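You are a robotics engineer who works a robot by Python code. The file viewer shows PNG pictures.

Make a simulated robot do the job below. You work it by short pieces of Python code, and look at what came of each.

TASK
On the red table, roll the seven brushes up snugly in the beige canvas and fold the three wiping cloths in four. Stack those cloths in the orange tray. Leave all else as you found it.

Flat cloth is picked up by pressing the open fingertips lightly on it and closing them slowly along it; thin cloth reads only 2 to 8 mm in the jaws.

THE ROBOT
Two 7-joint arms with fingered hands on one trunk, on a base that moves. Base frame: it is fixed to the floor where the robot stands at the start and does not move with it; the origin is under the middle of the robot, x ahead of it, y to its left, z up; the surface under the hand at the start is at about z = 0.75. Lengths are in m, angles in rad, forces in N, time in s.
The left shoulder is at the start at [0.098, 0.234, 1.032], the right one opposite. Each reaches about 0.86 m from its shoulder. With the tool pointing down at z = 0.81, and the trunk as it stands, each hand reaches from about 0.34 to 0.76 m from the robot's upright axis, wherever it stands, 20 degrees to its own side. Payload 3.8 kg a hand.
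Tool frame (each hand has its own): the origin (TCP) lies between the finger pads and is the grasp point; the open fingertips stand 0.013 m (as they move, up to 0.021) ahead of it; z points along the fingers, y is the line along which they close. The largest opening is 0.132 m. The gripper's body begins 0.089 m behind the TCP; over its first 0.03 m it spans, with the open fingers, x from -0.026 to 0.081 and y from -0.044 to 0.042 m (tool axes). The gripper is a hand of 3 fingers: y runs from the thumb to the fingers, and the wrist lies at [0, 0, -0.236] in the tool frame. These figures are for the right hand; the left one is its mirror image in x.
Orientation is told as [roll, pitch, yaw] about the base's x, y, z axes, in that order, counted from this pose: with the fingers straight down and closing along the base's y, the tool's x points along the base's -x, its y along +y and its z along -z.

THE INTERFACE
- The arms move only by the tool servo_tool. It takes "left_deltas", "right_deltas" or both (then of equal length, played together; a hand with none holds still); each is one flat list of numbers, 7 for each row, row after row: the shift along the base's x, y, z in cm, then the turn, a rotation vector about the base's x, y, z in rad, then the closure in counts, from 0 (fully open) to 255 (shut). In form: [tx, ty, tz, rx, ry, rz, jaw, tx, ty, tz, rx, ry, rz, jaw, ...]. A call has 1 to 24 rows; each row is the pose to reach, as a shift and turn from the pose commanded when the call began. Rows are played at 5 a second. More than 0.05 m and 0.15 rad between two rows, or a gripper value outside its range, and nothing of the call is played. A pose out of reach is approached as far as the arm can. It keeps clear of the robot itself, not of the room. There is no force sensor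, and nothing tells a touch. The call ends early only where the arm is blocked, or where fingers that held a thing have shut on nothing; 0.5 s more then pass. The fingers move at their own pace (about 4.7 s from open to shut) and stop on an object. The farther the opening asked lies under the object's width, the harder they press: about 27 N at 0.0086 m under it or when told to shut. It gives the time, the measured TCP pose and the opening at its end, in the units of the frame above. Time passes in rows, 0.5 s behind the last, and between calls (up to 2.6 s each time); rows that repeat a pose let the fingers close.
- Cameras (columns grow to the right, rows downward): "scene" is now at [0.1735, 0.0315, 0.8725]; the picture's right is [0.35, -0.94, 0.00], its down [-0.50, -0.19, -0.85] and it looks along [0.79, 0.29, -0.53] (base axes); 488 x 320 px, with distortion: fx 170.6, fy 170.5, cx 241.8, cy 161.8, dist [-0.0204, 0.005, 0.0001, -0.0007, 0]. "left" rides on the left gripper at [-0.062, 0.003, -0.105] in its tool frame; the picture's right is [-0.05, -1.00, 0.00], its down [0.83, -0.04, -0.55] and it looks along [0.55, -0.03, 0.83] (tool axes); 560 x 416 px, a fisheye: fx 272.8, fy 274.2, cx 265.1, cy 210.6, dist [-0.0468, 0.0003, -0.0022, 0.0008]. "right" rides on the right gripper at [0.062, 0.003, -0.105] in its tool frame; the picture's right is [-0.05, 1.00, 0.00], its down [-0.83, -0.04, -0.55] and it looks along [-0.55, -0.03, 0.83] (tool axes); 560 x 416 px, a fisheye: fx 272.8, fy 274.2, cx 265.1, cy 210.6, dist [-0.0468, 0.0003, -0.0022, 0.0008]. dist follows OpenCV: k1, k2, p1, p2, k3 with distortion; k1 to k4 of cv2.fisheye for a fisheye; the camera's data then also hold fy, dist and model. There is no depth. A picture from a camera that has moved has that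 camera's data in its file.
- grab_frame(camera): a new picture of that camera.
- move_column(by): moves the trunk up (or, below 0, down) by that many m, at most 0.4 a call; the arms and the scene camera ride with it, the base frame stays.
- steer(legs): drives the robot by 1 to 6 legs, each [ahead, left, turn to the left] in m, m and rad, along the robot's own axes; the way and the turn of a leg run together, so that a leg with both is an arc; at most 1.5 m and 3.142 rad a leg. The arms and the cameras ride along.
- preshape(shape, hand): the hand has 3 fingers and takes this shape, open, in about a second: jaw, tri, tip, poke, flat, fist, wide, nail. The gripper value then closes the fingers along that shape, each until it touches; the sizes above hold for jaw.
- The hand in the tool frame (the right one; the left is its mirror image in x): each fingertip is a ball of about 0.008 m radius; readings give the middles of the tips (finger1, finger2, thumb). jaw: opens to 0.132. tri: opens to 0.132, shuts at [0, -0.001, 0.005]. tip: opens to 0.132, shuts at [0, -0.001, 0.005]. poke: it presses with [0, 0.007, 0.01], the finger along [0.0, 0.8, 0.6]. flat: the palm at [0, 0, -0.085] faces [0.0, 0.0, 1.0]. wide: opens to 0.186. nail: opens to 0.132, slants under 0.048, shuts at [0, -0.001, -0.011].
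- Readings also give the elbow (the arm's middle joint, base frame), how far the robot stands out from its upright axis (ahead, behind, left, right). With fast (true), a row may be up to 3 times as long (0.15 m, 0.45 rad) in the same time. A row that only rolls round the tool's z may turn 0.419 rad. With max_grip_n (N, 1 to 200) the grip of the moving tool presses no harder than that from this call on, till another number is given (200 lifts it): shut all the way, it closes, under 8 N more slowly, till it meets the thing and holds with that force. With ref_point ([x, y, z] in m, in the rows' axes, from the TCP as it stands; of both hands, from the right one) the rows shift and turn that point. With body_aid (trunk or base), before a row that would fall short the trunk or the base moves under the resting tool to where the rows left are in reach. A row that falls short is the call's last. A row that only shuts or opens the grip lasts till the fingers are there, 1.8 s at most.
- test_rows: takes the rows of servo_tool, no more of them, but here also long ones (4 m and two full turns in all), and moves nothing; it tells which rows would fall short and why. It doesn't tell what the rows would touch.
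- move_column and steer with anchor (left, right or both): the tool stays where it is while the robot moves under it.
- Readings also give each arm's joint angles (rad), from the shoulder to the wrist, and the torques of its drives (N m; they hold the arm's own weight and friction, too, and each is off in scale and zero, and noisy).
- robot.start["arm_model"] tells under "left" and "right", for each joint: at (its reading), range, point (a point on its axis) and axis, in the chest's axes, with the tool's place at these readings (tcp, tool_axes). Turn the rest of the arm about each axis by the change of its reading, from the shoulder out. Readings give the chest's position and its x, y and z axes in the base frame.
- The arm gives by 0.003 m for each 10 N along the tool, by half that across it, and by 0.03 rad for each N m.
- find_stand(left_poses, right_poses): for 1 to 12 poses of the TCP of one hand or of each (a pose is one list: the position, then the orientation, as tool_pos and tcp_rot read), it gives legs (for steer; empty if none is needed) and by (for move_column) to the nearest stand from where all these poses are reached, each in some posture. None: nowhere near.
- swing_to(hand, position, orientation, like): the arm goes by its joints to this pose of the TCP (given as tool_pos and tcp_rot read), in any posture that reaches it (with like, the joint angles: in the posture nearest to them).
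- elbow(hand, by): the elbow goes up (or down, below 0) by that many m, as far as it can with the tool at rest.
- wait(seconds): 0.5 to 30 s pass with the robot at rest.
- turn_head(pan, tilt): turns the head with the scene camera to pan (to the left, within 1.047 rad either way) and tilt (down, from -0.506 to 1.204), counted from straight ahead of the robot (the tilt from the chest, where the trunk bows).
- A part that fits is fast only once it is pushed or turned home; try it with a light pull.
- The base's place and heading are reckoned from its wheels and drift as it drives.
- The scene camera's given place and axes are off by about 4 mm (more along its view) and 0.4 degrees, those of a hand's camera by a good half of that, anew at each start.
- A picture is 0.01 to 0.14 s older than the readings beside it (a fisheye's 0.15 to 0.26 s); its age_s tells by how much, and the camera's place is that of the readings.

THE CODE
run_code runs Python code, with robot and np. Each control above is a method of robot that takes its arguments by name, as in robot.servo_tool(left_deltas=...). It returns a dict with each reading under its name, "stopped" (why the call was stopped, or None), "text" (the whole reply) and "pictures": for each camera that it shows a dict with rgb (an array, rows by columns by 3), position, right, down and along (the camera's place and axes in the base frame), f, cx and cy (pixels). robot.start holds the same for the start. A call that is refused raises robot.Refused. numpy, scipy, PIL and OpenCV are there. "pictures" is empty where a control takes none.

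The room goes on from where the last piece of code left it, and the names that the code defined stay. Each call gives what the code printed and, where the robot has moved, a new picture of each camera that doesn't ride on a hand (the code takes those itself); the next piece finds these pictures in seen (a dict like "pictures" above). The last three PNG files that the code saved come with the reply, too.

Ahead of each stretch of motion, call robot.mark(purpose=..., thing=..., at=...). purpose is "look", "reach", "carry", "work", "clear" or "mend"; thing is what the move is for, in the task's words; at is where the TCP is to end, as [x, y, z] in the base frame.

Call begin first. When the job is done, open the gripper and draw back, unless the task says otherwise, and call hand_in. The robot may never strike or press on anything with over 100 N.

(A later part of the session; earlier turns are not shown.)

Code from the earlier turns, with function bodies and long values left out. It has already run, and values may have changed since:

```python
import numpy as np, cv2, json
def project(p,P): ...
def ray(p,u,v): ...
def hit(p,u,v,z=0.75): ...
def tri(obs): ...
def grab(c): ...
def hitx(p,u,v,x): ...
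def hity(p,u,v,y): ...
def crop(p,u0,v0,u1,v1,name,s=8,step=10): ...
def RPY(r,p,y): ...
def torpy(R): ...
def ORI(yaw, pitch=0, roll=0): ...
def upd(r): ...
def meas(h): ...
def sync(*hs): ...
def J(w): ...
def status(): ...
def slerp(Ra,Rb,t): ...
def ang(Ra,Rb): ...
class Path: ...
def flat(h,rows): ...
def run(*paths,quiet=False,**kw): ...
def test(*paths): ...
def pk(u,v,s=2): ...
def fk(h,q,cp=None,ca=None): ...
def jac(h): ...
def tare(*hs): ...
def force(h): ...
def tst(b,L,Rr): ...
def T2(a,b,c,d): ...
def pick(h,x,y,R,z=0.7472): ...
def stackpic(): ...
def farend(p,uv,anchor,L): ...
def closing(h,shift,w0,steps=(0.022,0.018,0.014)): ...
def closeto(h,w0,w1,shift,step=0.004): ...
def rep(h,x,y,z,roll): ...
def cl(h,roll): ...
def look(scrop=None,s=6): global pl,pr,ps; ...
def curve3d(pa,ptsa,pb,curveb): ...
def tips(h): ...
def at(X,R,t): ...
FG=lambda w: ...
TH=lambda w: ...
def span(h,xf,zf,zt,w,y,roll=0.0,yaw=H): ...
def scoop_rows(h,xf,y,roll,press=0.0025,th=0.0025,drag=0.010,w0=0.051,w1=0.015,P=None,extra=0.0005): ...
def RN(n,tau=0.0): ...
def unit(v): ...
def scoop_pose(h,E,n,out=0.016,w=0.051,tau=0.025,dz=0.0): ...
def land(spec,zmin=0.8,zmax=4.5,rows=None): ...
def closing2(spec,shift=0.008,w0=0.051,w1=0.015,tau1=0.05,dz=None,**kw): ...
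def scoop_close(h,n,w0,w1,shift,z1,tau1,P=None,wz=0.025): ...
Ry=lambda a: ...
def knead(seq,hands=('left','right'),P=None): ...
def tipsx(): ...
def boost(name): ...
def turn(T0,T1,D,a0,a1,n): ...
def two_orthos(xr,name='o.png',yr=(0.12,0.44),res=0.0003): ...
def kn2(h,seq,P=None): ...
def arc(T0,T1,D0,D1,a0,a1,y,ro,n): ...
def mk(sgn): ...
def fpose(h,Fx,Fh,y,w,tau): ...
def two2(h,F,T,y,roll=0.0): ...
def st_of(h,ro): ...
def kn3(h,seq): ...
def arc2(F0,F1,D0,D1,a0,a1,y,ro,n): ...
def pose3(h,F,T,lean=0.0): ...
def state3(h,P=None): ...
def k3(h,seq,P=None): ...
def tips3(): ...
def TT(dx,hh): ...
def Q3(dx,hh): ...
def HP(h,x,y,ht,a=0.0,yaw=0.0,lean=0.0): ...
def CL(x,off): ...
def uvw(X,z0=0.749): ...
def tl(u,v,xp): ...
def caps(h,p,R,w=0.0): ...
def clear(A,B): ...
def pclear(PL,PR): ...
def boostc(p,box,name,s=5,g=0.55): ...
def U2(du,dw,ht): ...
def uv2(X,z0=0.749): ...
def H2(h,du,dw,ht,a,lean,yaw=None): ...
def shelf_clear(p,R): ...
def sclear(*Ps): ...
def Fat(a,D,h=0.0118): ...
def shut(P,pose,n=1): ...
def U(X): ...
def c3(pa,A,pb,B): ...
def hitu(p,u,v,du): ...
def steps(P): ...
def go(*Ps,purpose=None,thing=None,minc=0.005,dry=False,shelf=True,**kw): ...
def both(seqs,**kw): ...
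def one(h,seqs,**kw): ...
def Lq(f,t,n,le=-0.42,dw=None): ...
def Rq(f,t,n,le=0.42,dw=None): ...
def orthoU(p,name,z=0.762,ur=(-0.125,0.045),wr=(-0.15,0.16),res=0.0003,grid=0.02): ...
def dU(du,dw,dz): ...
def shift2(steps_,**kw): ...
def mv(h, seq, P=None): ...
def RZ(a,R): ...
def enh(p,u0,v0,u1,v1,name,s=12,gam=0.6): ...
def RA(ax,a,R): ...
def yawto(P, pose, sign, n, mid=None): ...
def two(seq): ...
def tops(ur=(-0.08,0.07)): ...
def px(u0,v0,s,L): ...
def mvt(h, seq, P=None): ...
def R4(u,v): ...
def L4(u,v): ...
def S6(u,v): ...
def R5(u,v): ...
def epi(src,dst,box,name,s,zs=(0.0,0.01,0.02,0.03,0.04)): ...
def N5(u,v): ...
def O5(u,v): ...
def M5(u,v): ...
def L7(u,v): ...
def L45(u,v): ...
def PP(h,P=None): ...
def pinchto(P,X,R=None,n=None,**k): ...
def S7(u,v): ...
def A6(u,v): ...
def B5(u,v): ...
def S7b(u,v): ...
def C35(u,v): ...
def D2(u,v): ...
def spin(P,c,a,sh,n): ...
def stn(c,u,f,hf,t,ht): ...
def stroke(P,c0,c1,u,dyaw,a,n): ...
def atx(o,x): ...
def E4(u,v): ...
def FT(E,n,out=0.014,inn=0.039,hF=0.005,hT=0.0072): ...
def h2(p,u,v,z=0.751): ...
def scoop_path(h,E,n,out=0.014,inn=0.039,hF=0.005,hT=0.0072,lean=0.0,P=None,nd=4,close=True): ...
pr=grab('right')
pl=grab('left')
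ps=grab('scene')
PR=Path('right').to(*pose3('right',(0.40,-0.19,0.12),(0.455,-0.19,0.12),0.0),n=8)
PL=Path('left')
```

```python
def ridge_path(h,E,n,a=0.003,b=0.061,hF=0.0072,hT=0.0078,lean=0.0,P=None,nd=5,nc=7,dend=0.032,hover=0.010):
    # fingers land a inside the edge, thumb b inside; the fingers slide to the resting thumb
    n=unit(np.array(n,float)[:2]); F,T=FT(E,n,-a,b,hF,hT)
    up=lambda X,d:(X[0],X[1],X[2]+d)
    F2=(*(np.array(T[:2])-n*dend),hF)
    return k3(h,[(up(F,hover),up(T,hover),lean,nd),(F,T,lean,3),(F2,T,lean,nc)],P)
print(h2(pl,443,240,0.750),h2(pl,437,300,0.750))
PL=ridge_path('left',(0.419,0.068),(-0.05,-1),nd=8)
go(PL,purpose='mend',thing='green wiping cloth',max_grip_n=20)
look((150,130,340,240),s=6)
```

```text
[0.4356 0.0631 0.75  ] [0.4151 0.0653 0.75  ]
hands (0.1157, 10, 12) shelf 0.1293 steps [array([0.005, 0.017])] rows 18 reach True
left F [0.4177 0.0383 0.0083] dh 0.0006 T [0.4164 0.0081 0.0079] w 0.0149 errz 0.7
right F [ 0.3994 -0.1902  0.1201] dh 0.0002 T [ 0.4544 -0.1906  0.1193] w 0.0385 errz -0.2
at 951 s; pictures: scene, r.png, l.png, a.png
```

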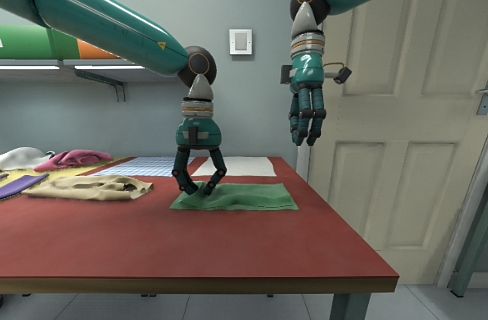

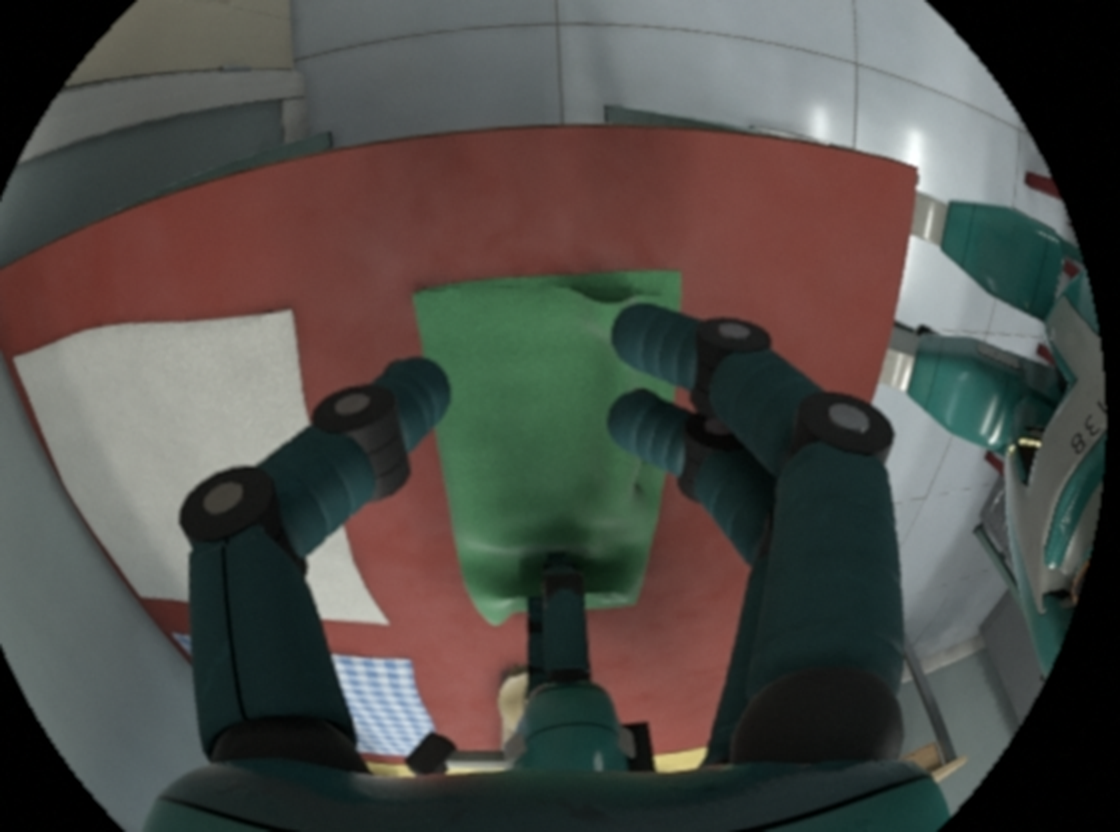

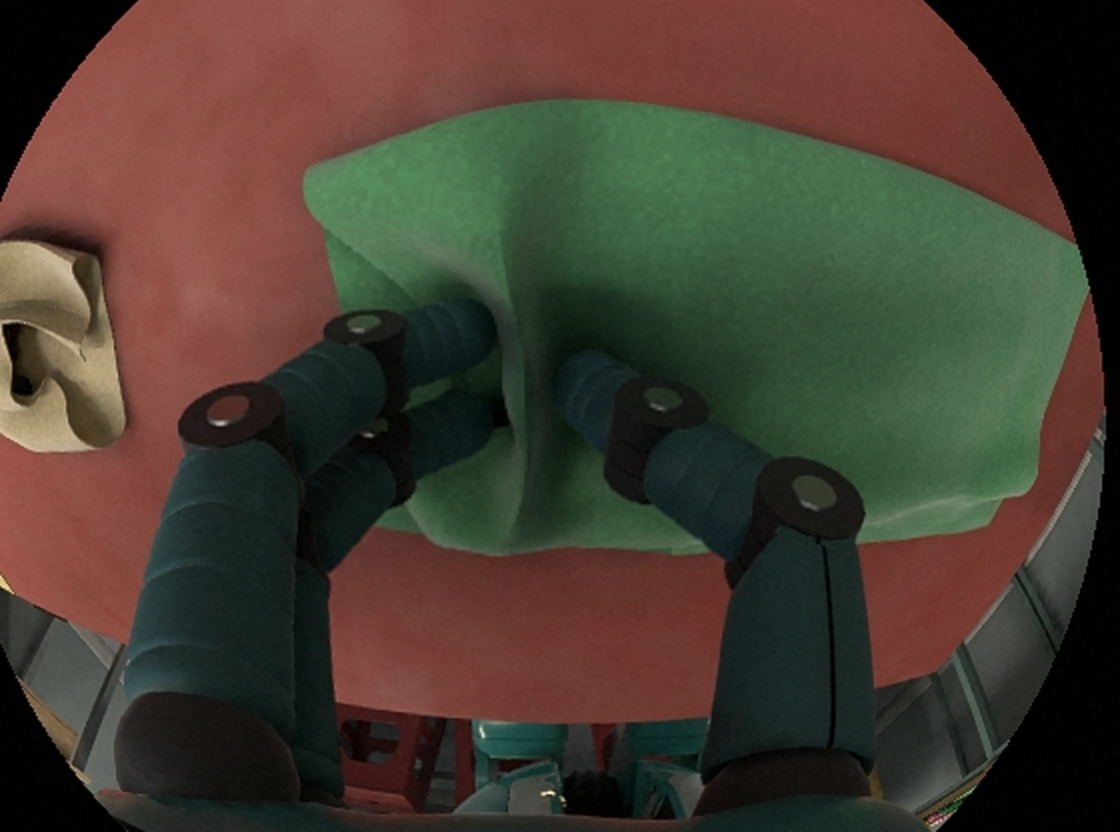

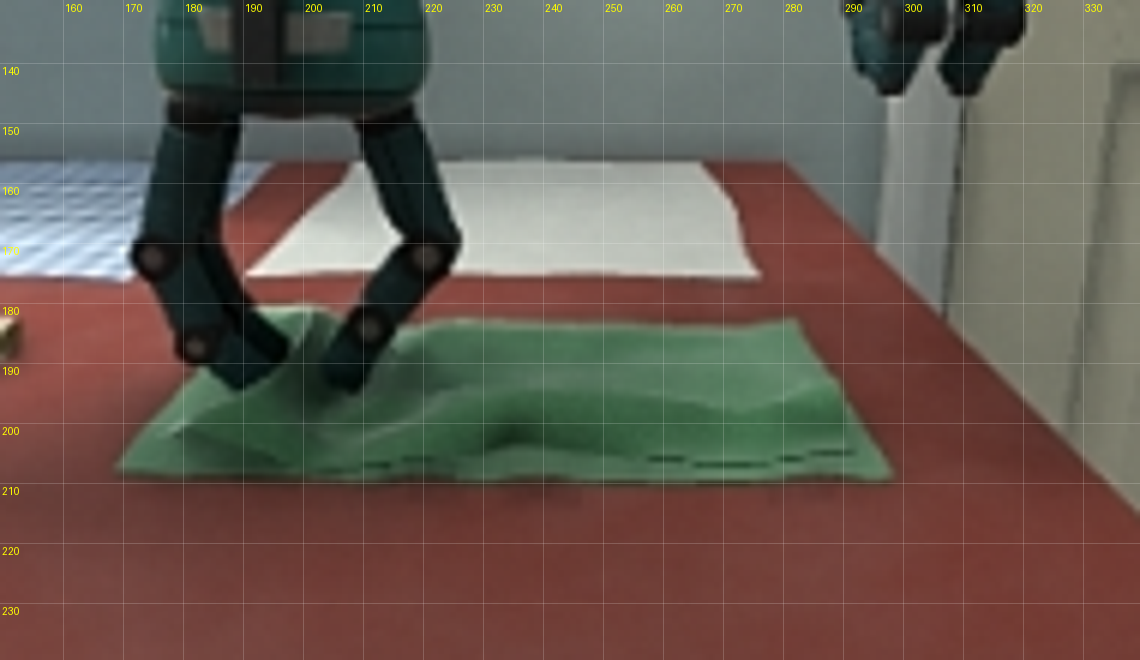

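```python
for u,v in [(327,235),(342,305),(372,527)]: print(h2(pl,u,v,0.749))
print('top edge',h2(pl,410,300,0.751),h2(pl,410,505,0.751),h2(pl,435,545,0.751))
print('scene corner',hit(ps,168.5,207.5,0.751))
enh(pl,140,60,340,290,'e1.png',s=4,gam=0.7)
```

```text
[0.4516 0.0705 0.749 ]
[0.4339 0.0689 0.749 ]
[0.3609 0.0731 0.749 ]
top edge [0.4353 0.0512 0.751 ] [0.373  0.0585 0.751 ] [0.3565 0.0529 0.751 ]
scene corner [0.35829719 0.06791696 0.751     ]
at 951 s; pictures: e1.png
```

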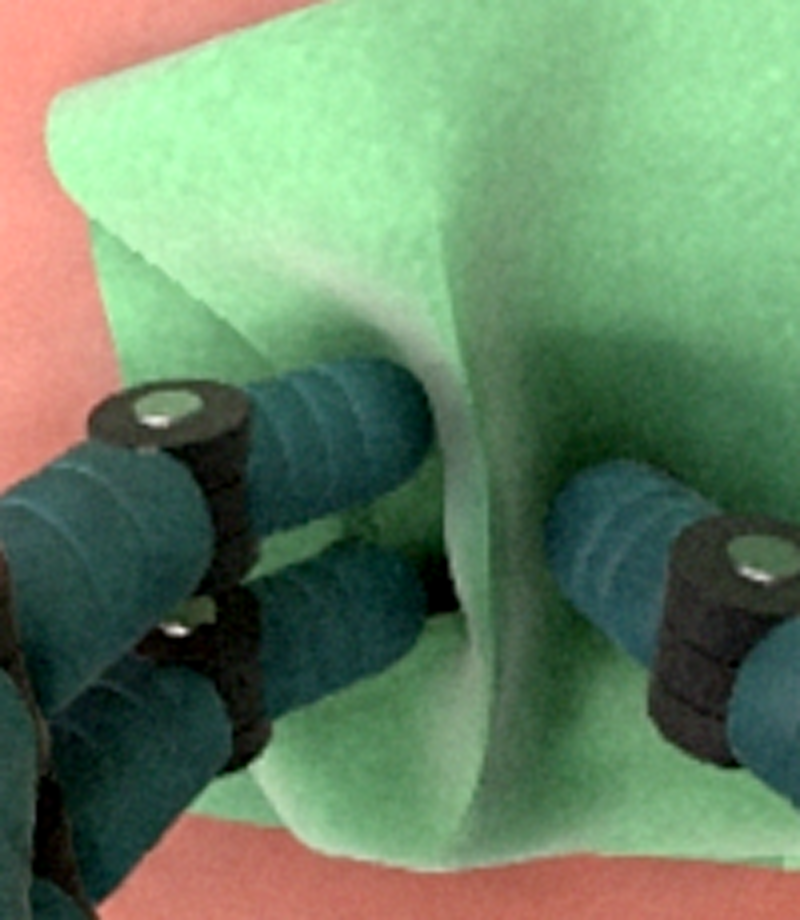

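```python
T=(0.416,0.007,0.0072)
PL=k3('left',[((0.418,0.043,0.013),T,0,2),((0.419,0.066,0.013),T,0,5),((0.419,0.0665,0.0055),T,0,3),((0.4175,0.039,0.0055),T,0,7)])
go(PL,purpose='mend',thing='green wiping cloth',max_grip_n=20)
look((150,130,340,240),s=6)
```

```text
hands (0.0768, 10, 12) shelf 0.1365 steps [array([0.002, 0.092])] rows 17 reach True
left F [0.4172 0.0296 0.009 ] dh 0.0003 T [0.4163 0.016  0.0107] w 0.0106 errz 0.9
right F [ 0.3994 -0.1902  0.1203] dh 0.0002 T [ 0.4544 -0.1906  0.1195] w 0.0385 errz 0.0
at 955 s; pictures: scene, r.png, l.png, a.png
```

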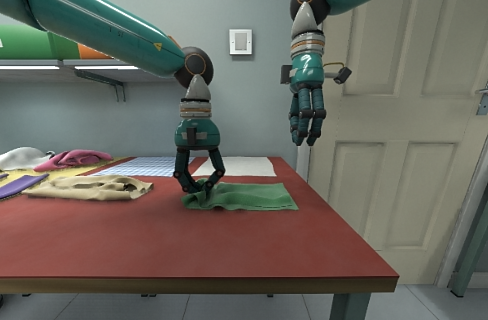

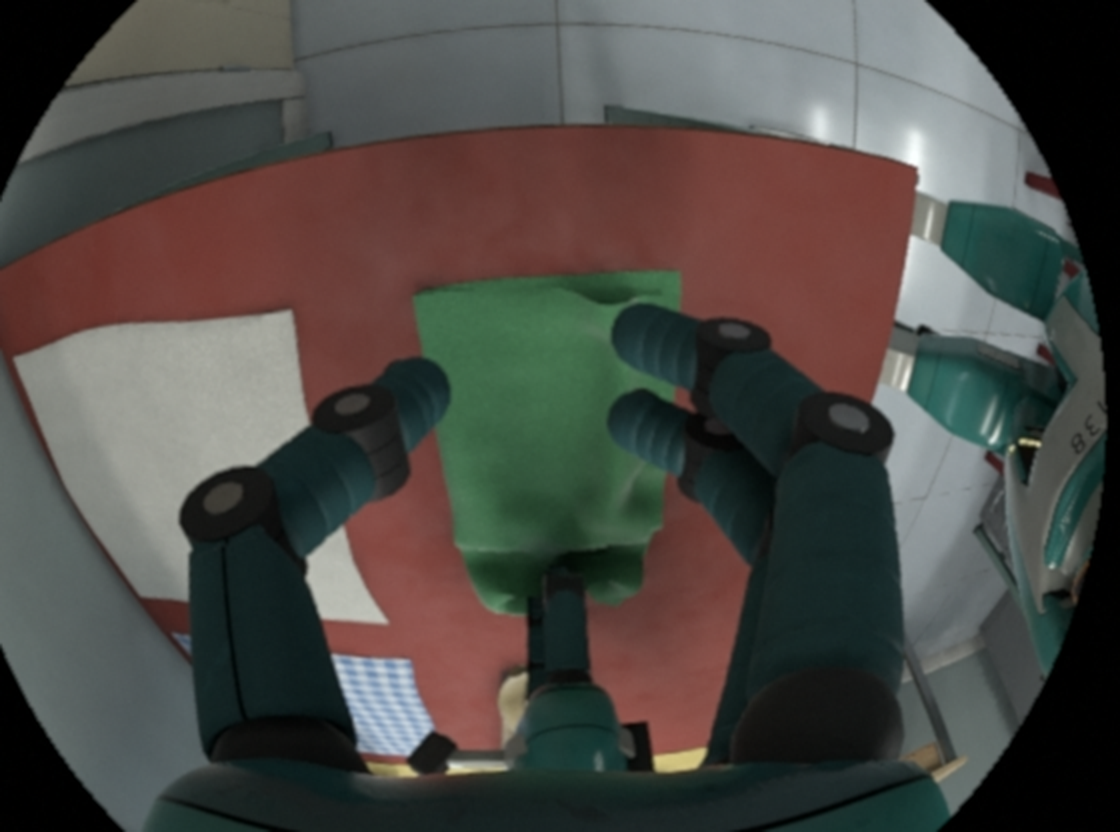

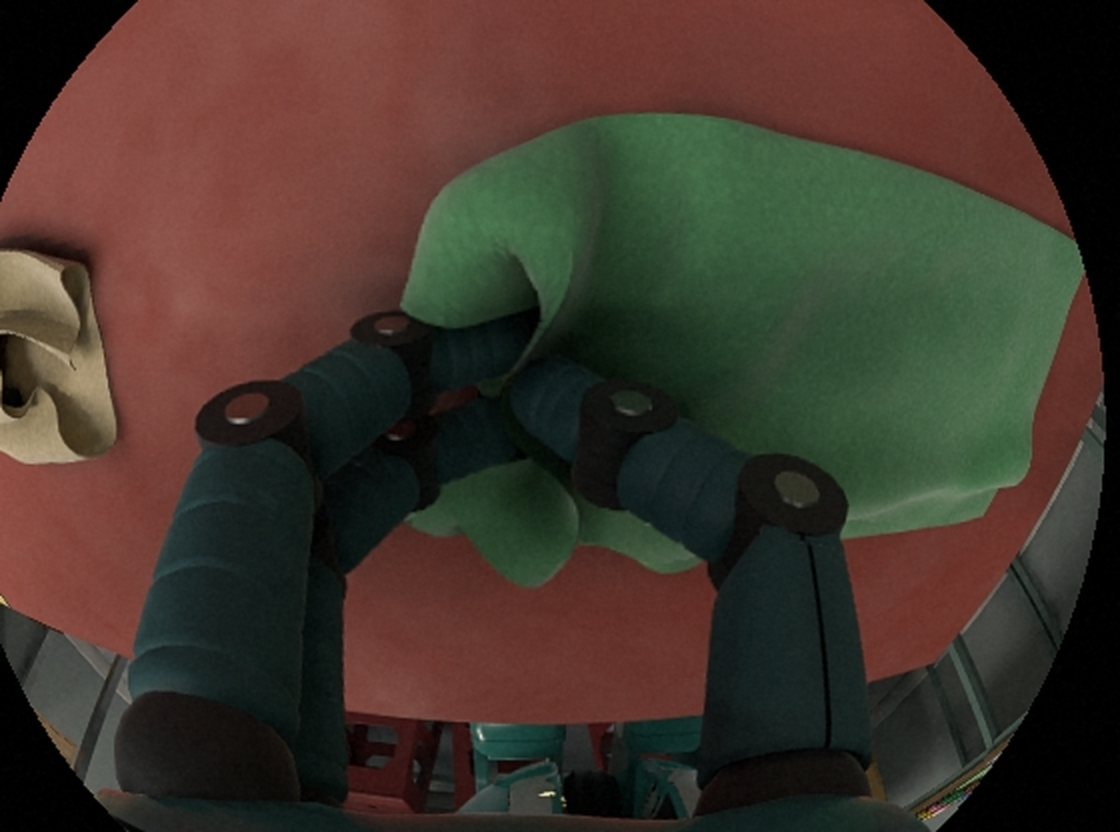

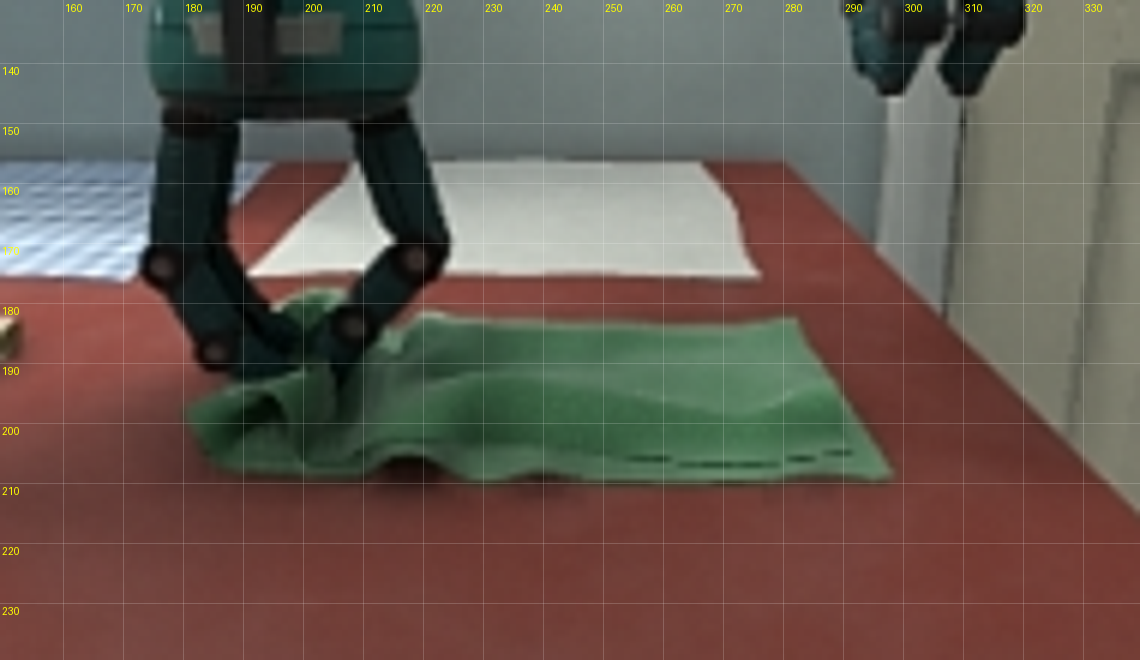

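```python
PL=Path('left').hold(3,255); pinchto(PL,(0.417,0.022,0.02),n=2); pinchto(PL,(0.417,0.010,0.08),RN((0,-1)),n=4)
go(PL,purpose='work',thing='green wiping cloth',max_grip_n=20)
look((150,120,340,240),s=6)
```

```text
hands (0.1048, 9, 12) shelf 0.1357 steps [array([0.015, 0.012])] rows 9 reach True
left F [0.4175 0.0156 0.082 ] dh -0.0001 T [0.4164 0.0043 0.0839] w 0.0047 errz 0.2
right F [ 0.3994 -0.1903  0.1201] dh 0.0002 T [ 0.4544 -0.1907  0.1193] w 0.0385 errz -0.2
at 958 s; pictures: scene, r.png, l.png, a.png
```

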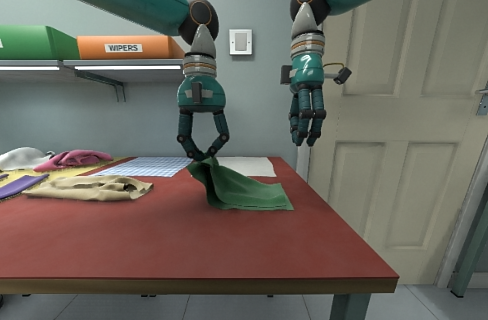

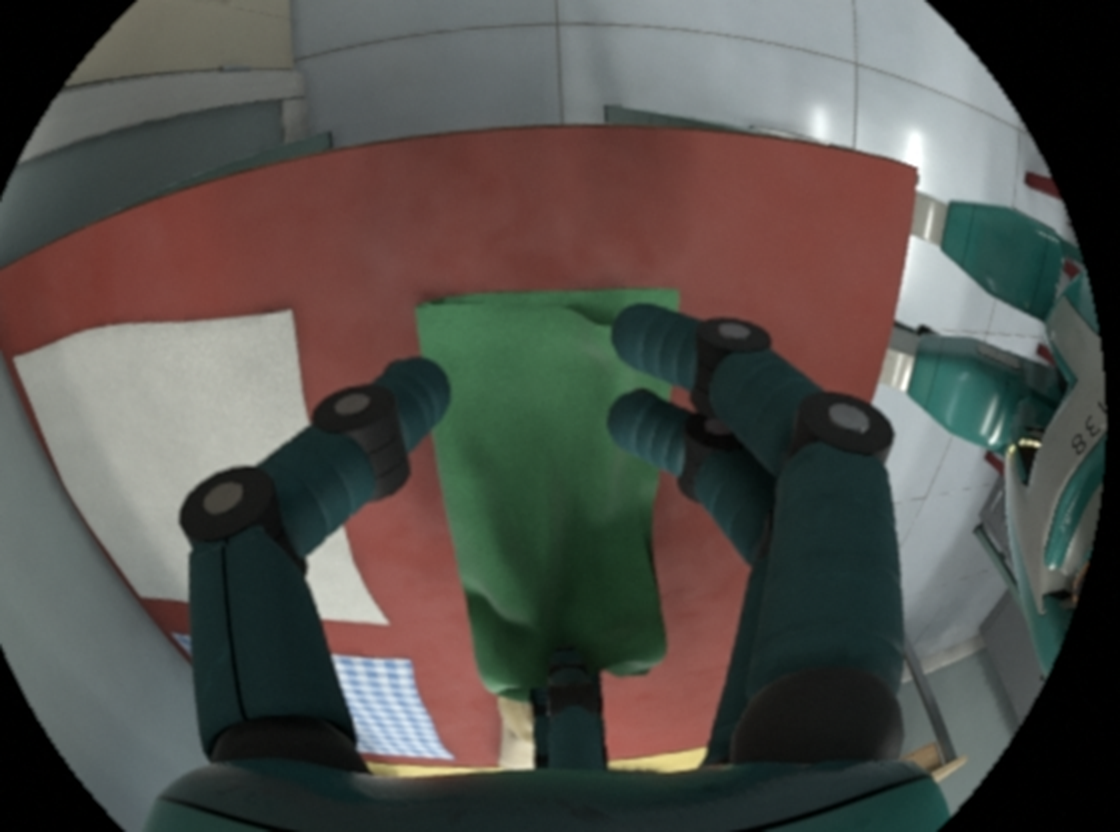

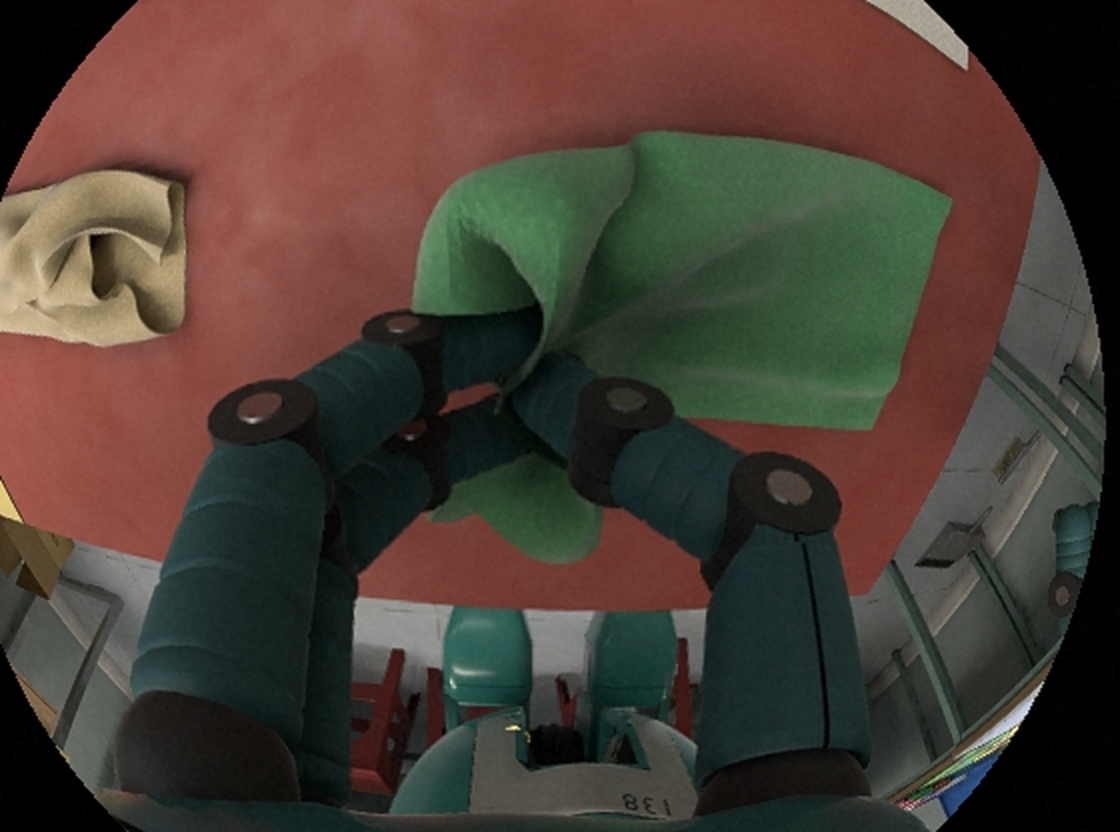

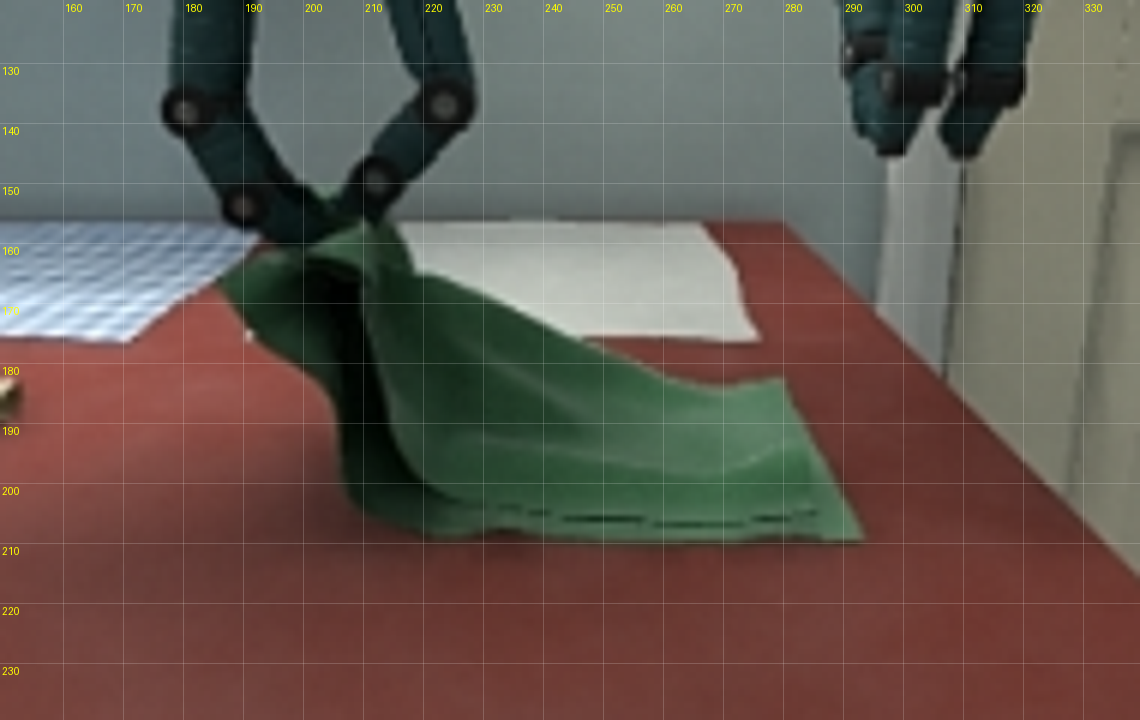

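```python
PL=Path('left'); pinchto(PL,(0.40,-0.02,0.17),n=4); pinchto(PL,(0.36,0.03,0.26),n=4); pinchto(PL,(0.31,0.20,0.265),n=7); pinchto(PL,(0.305,0.33,0.25),n=6); pinchto(PL,(0.305,0.385,0.24),n=4)
if go(PL,purpose='work',thing='green wiping cloth'):
    r=robot.turn_head(pan=0.7,tilt=0.25); upd(r)
    look((100,20,340,260),s=4)
```

```text
hands (0.0725, 8, 12) shelf 0.1462 steps [array([0.028, 0.   ])] rows 25 reach True
left F [0.306  0.3903 0.2419] dh -0.0001 T [0.3049 0.3791 0.2438] w 0.0047 errz 0.1
right F [ 0.3998 -0.1894  0.1202] dh 0.0002 T [ 0.4546 -0.1898  0.1194] w 0.0385 errz -0.1
at 966 s; pictures: scene, r.png, l.png, a.png
```

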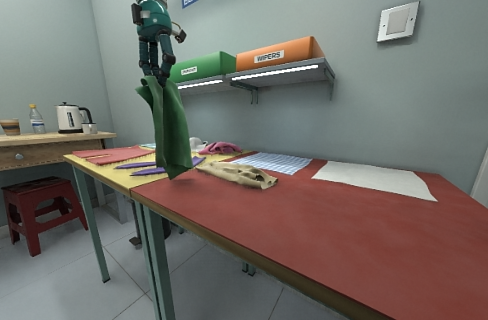

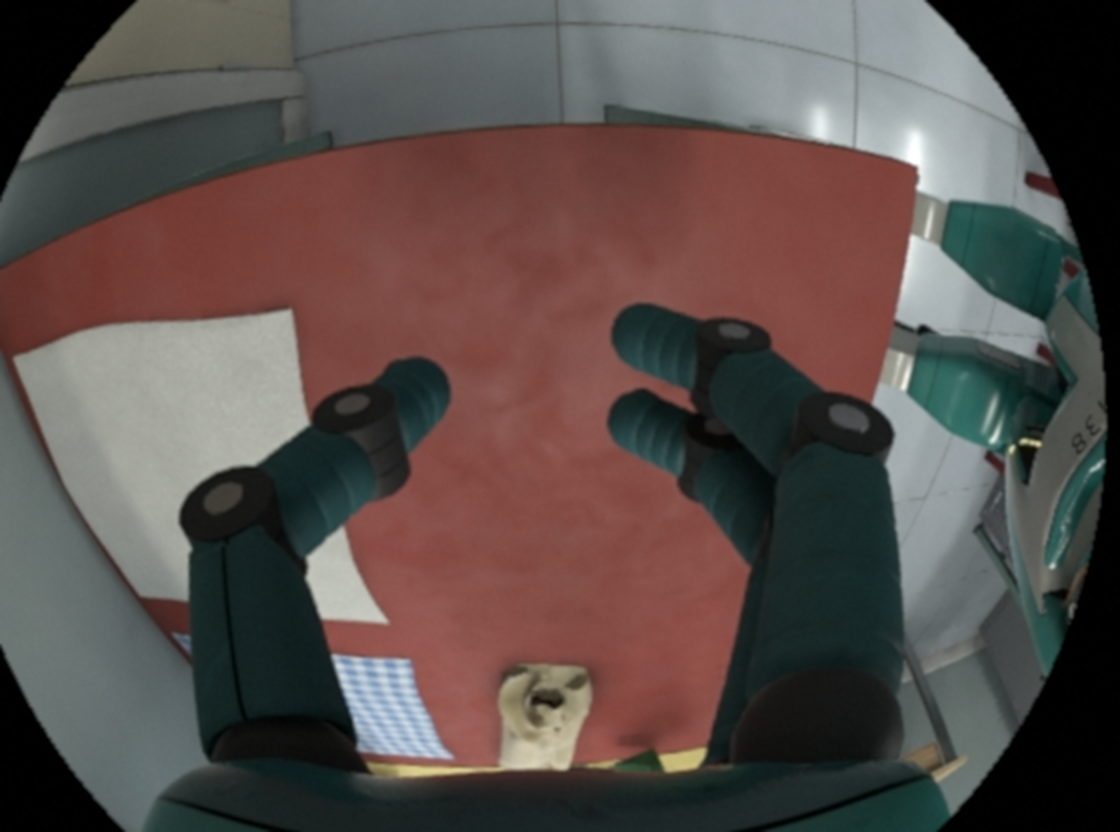

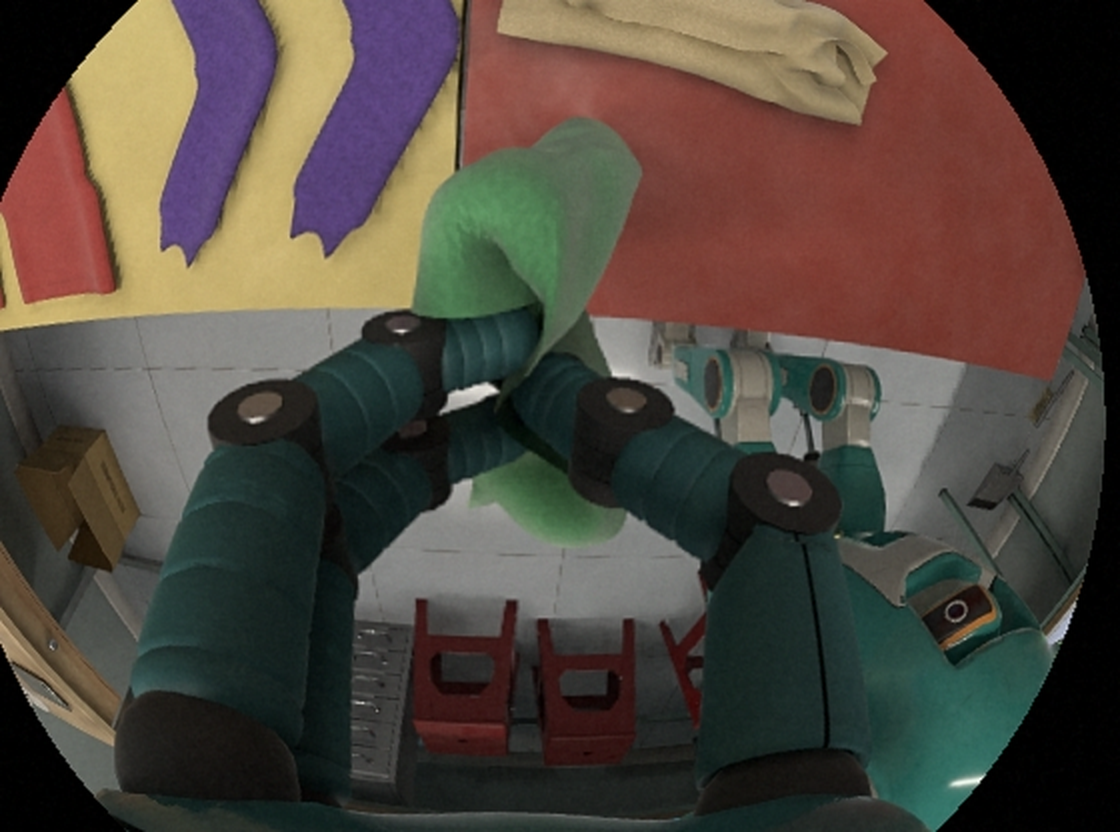

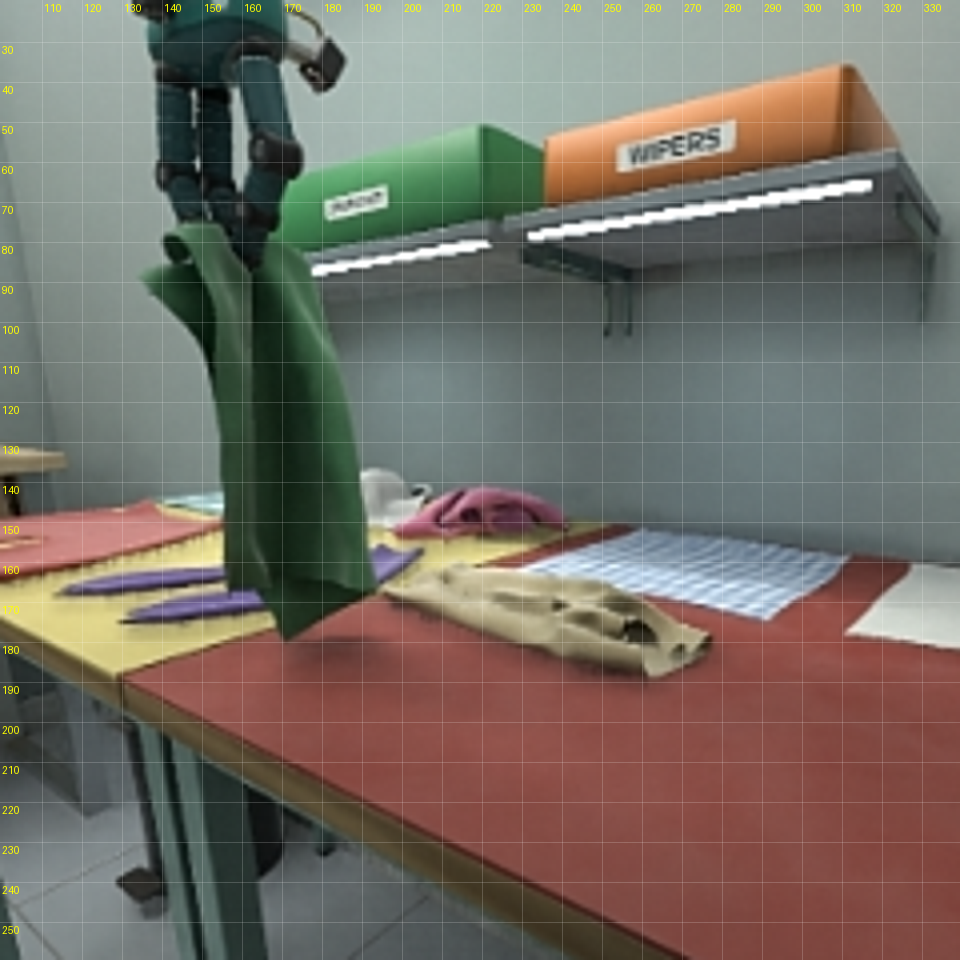

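```python
enh(ps,120,65,210,190,'e1.png',s=8,gam=0.5)
enh(pl,190,45,340,290,'e2.png',s=4,gam=0.6)
def aty(o,y):
    d=ray(*o); p=o[0]['position']; return p+d*(y-p[1])/d[1]
for u,v in [(171,179),(193.5,167),(156,166),(172,162),(134,89),(141,79),(175,83)]:
    print(u,v,(aty((ps,u,v),0.385)-[0,0,0.75]).round(3),(aty((ps,u,v),0.36)-[0,0,0.75]).round(3))
print(pr['rgb'].shape, tri([(ps,171,179),(pr,655/2,751/2)]))
```

```text
171 179 [0.306 0.385 0.004] [0.291 0.36  0.014]
193.5 167 [0.384 0.385 0.019] [0.363 0.36  0.028]
156 166 [0.27  0.385 0.048] [0.257 0.36  0.055]
172 162 [0.314 0.385 0.049] [0.298 0.36  0.056]
134 89 [0.245 0.385 0.22 ] [0.233 0.36  0.217]
141 79 [0.262 0.385 0.242] [0.249 0.36  0.237]
175 83 [0.345 0.385 0.247] [0.327 0.36  0.241]
(416, 560, 3) (array([0.30270975, 0.37886878, 0.75477585]), [0.0012517403382218831, 0.0012517403382217983])
at 966 s; pictures: e1.png, e2.png
```

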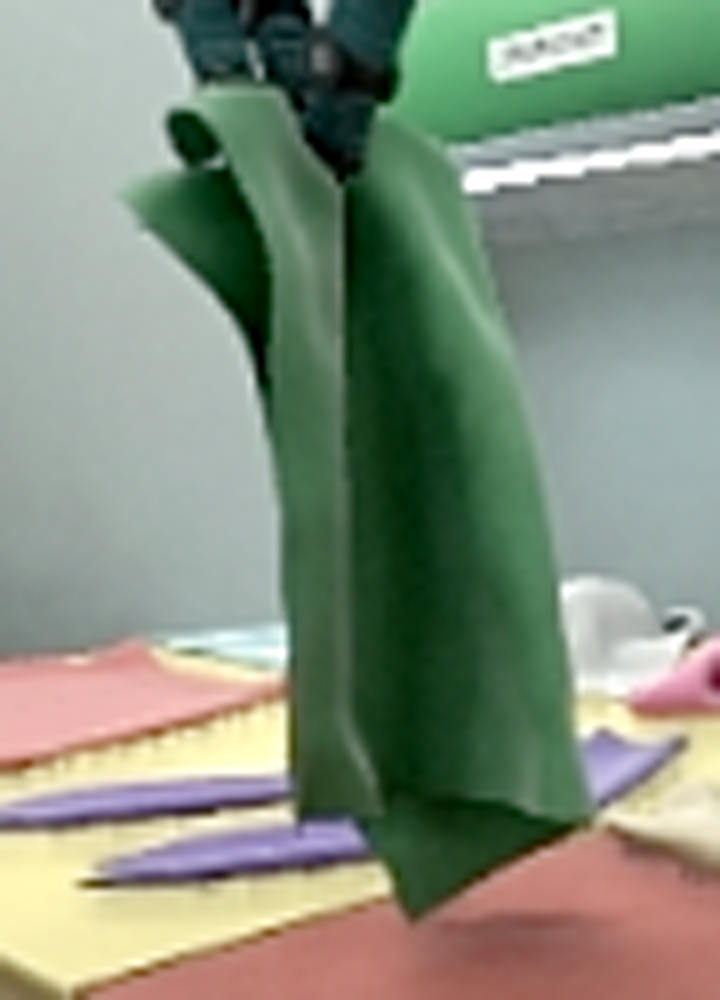

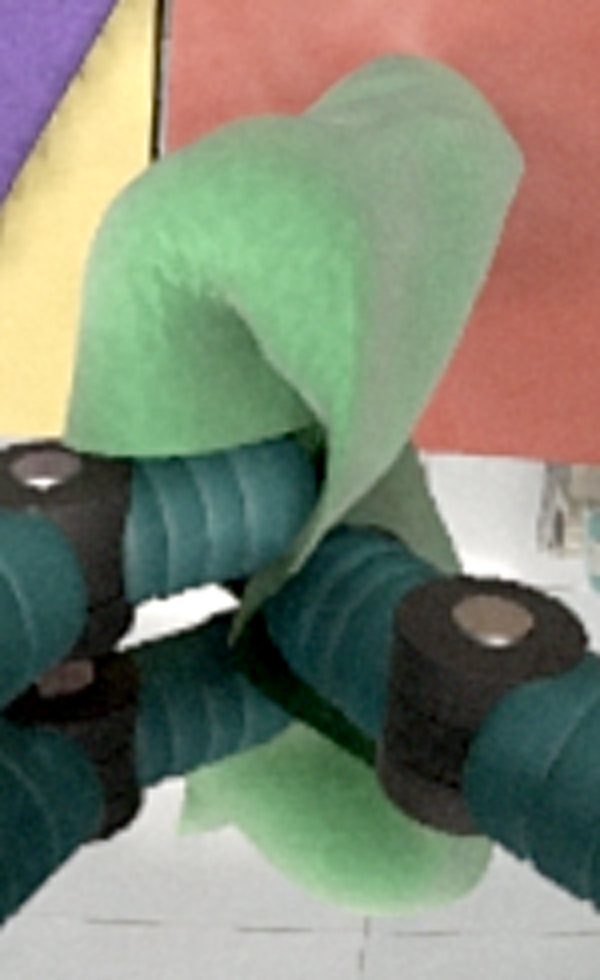

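```python
PL=Path('left'); pinchto(PL,(0.315,0.33,0.262),n=3); pinchto(PL,(0.35,0.0,0.262),n=11); pinchto(PL,(0.36,-0.13,0.255),n=5); pinchto(PL,(0.36,-0.165,0.238),n=3)
pinchto(PL,(0.36,-0.155,0.222),n=2); pinchto(PL,(0.36,-0.12,0.198),n=2); pinchto(PL,(0.36,0.045,0.035),n=10); pinchto(PL,(0.36,0.06,0.0105),n=3)
k3('left',[((0.36,0.074,0.009),(0.36,0.052,0.0095),0,2),((0.36,0.112,0.008),(0.36,0.052,0.0095),0,8)],PL)
PR=Path('right').to(*pose3('right',(0.36,-0.33,0.12),(0.415,-0.33,0.12),0.0),n=8)
if go(PL,PR,purpose='mend',thing='green wiping cloth'):
    r=robot.turn_head(pan=0.0,tilt=0.25); upd(r)
    look((120,130,340,260),s=5)
```

```text
hands (0.0762, 8, 12) shelf 0.1849 steps [array([0.03 , 0.026]), array([0.018, 0.   ])] rows 49 reach True
left F [0.3601 0.1115 0.0089] dh -0.0014 T [0.3596 0.0525 0.0092] w 0.0419 errz 0.4
right F [ 0.3602 -0.3301  0.1201] dh 0.0004 T [ 0.4152 -0.3305  0.1195] w 0.0385 errz -0.1
at 980 s; pictures: scene, r.png, l.png, a.png
```

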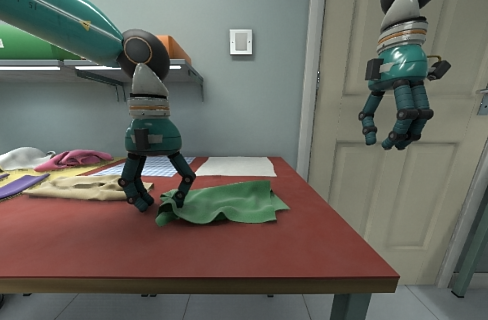

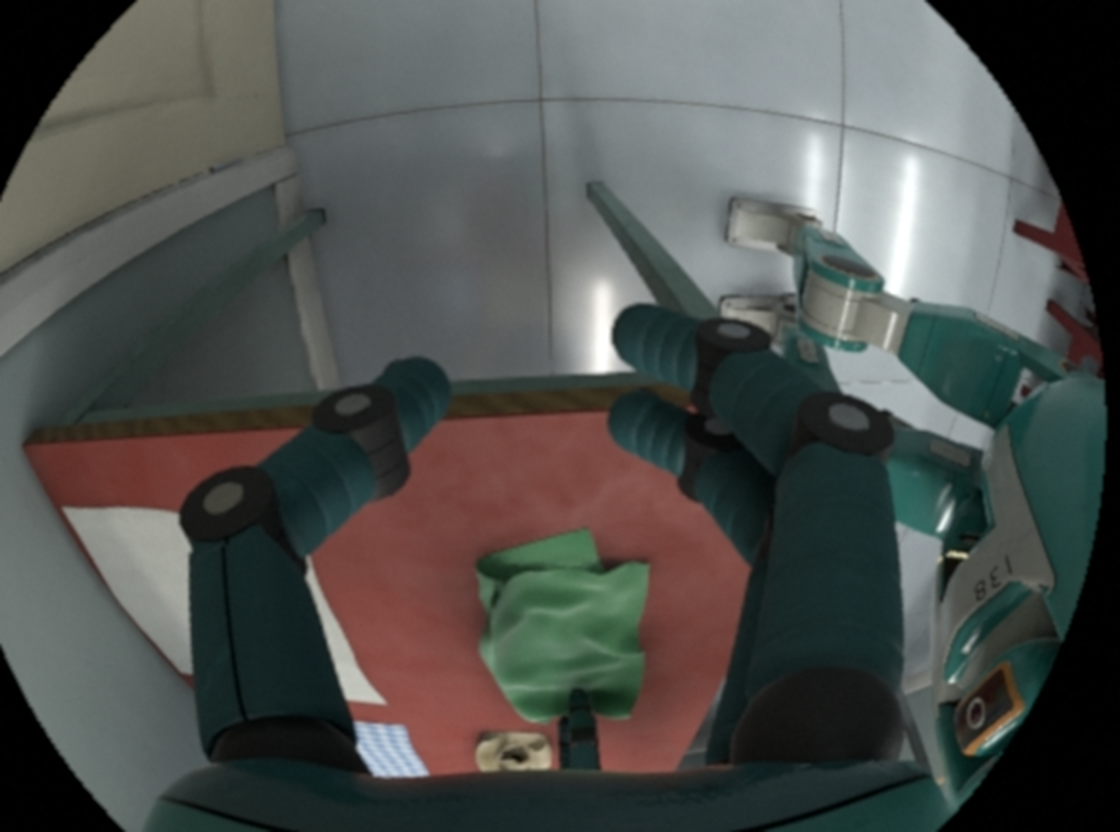

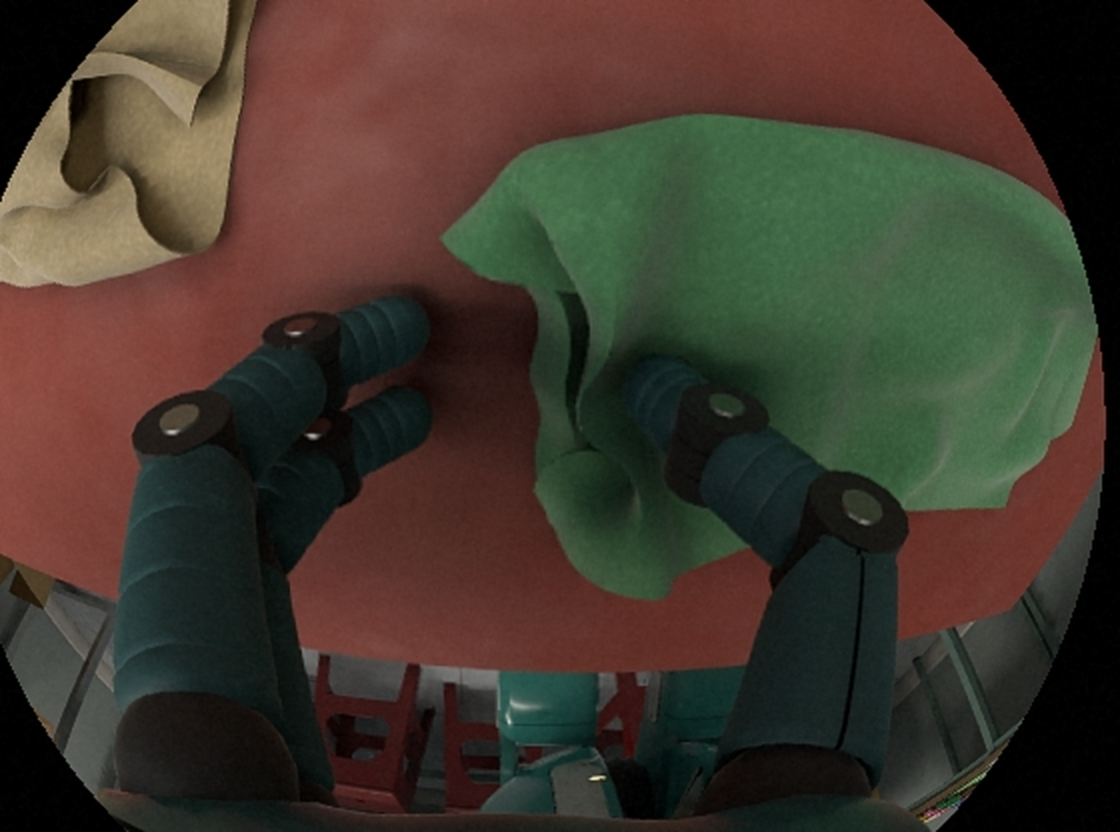

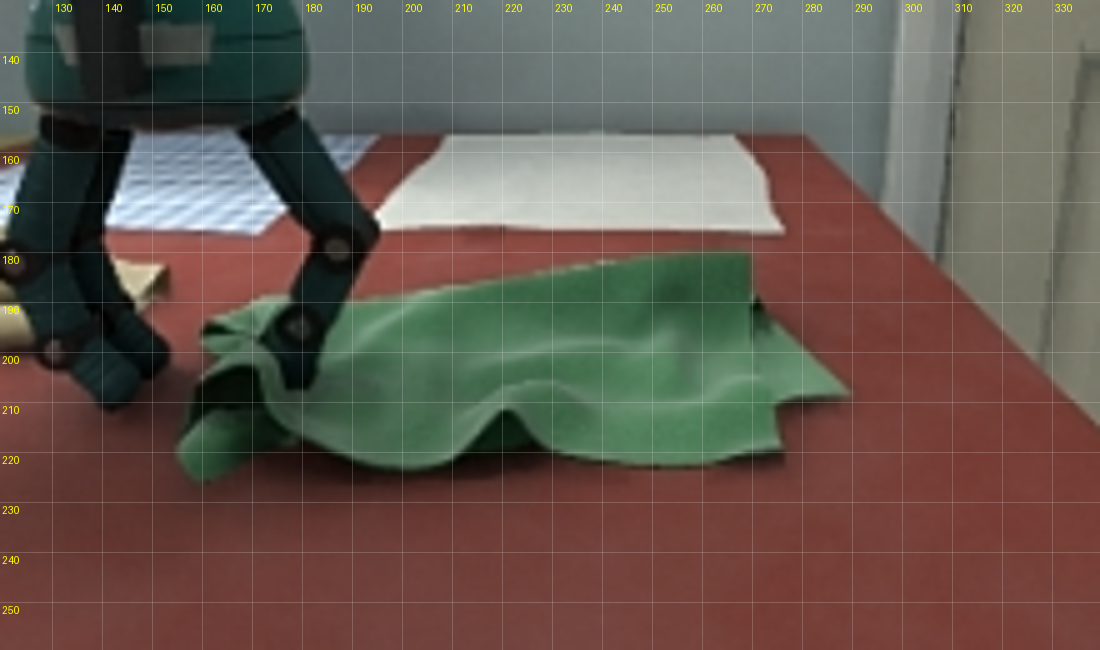

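```python
print(hit(ps,276,219,0.752).round(3),hit(ps,289,208,0.751).round(3),hit(ps,160,225,0.751).round(3),hit(ps,255,222.5,0.752).round(3))
PL=k3('left',[((0.36,0.112,0.04),(0.36,0.050,0.04),0,3)])
yawto(PL,pose3('left',*FT((0.305,0.055),(1,0),hF=0.055,hT=0.057),0.0),+1,12,mid=(0,0,0.01))
PR=Path('right').hold(3).to(*pose3('right',*FT((0.314,-0.105),(1,0),hF=0.045,hT=0.047),0.0),via=[[0.34,-0.13,0.86]],n=12)
go(PL,PR,purpose='mend',thing='green wiping cloth')
look((120,150,320,250),s=6)
```

```text
[ 0.32  -0.122  0.752] [ 0.356 -0.153  0.751] [0.305 0.06  0.751] [ 0.31  -0.087  0.752]
hands (0.0488, 12, 12) shelf 0.1818 steps [array([0.01 , 0.131]), array([0.021, 0.003])] rows 15 reach True
left F [0.2914 0.0551 0.0547] dh -0.001 T [0.3454 0.0539 0.0574] w 0.0367 errz -0.3
right F [ 0.2991 -0.105   0.0452] dh 0.0003 T [ 0.354  -0.1054  0.0463] w 0.0383 errz -0.1
at 983 s; pictures: scene, r.png, l.png, a.png
```

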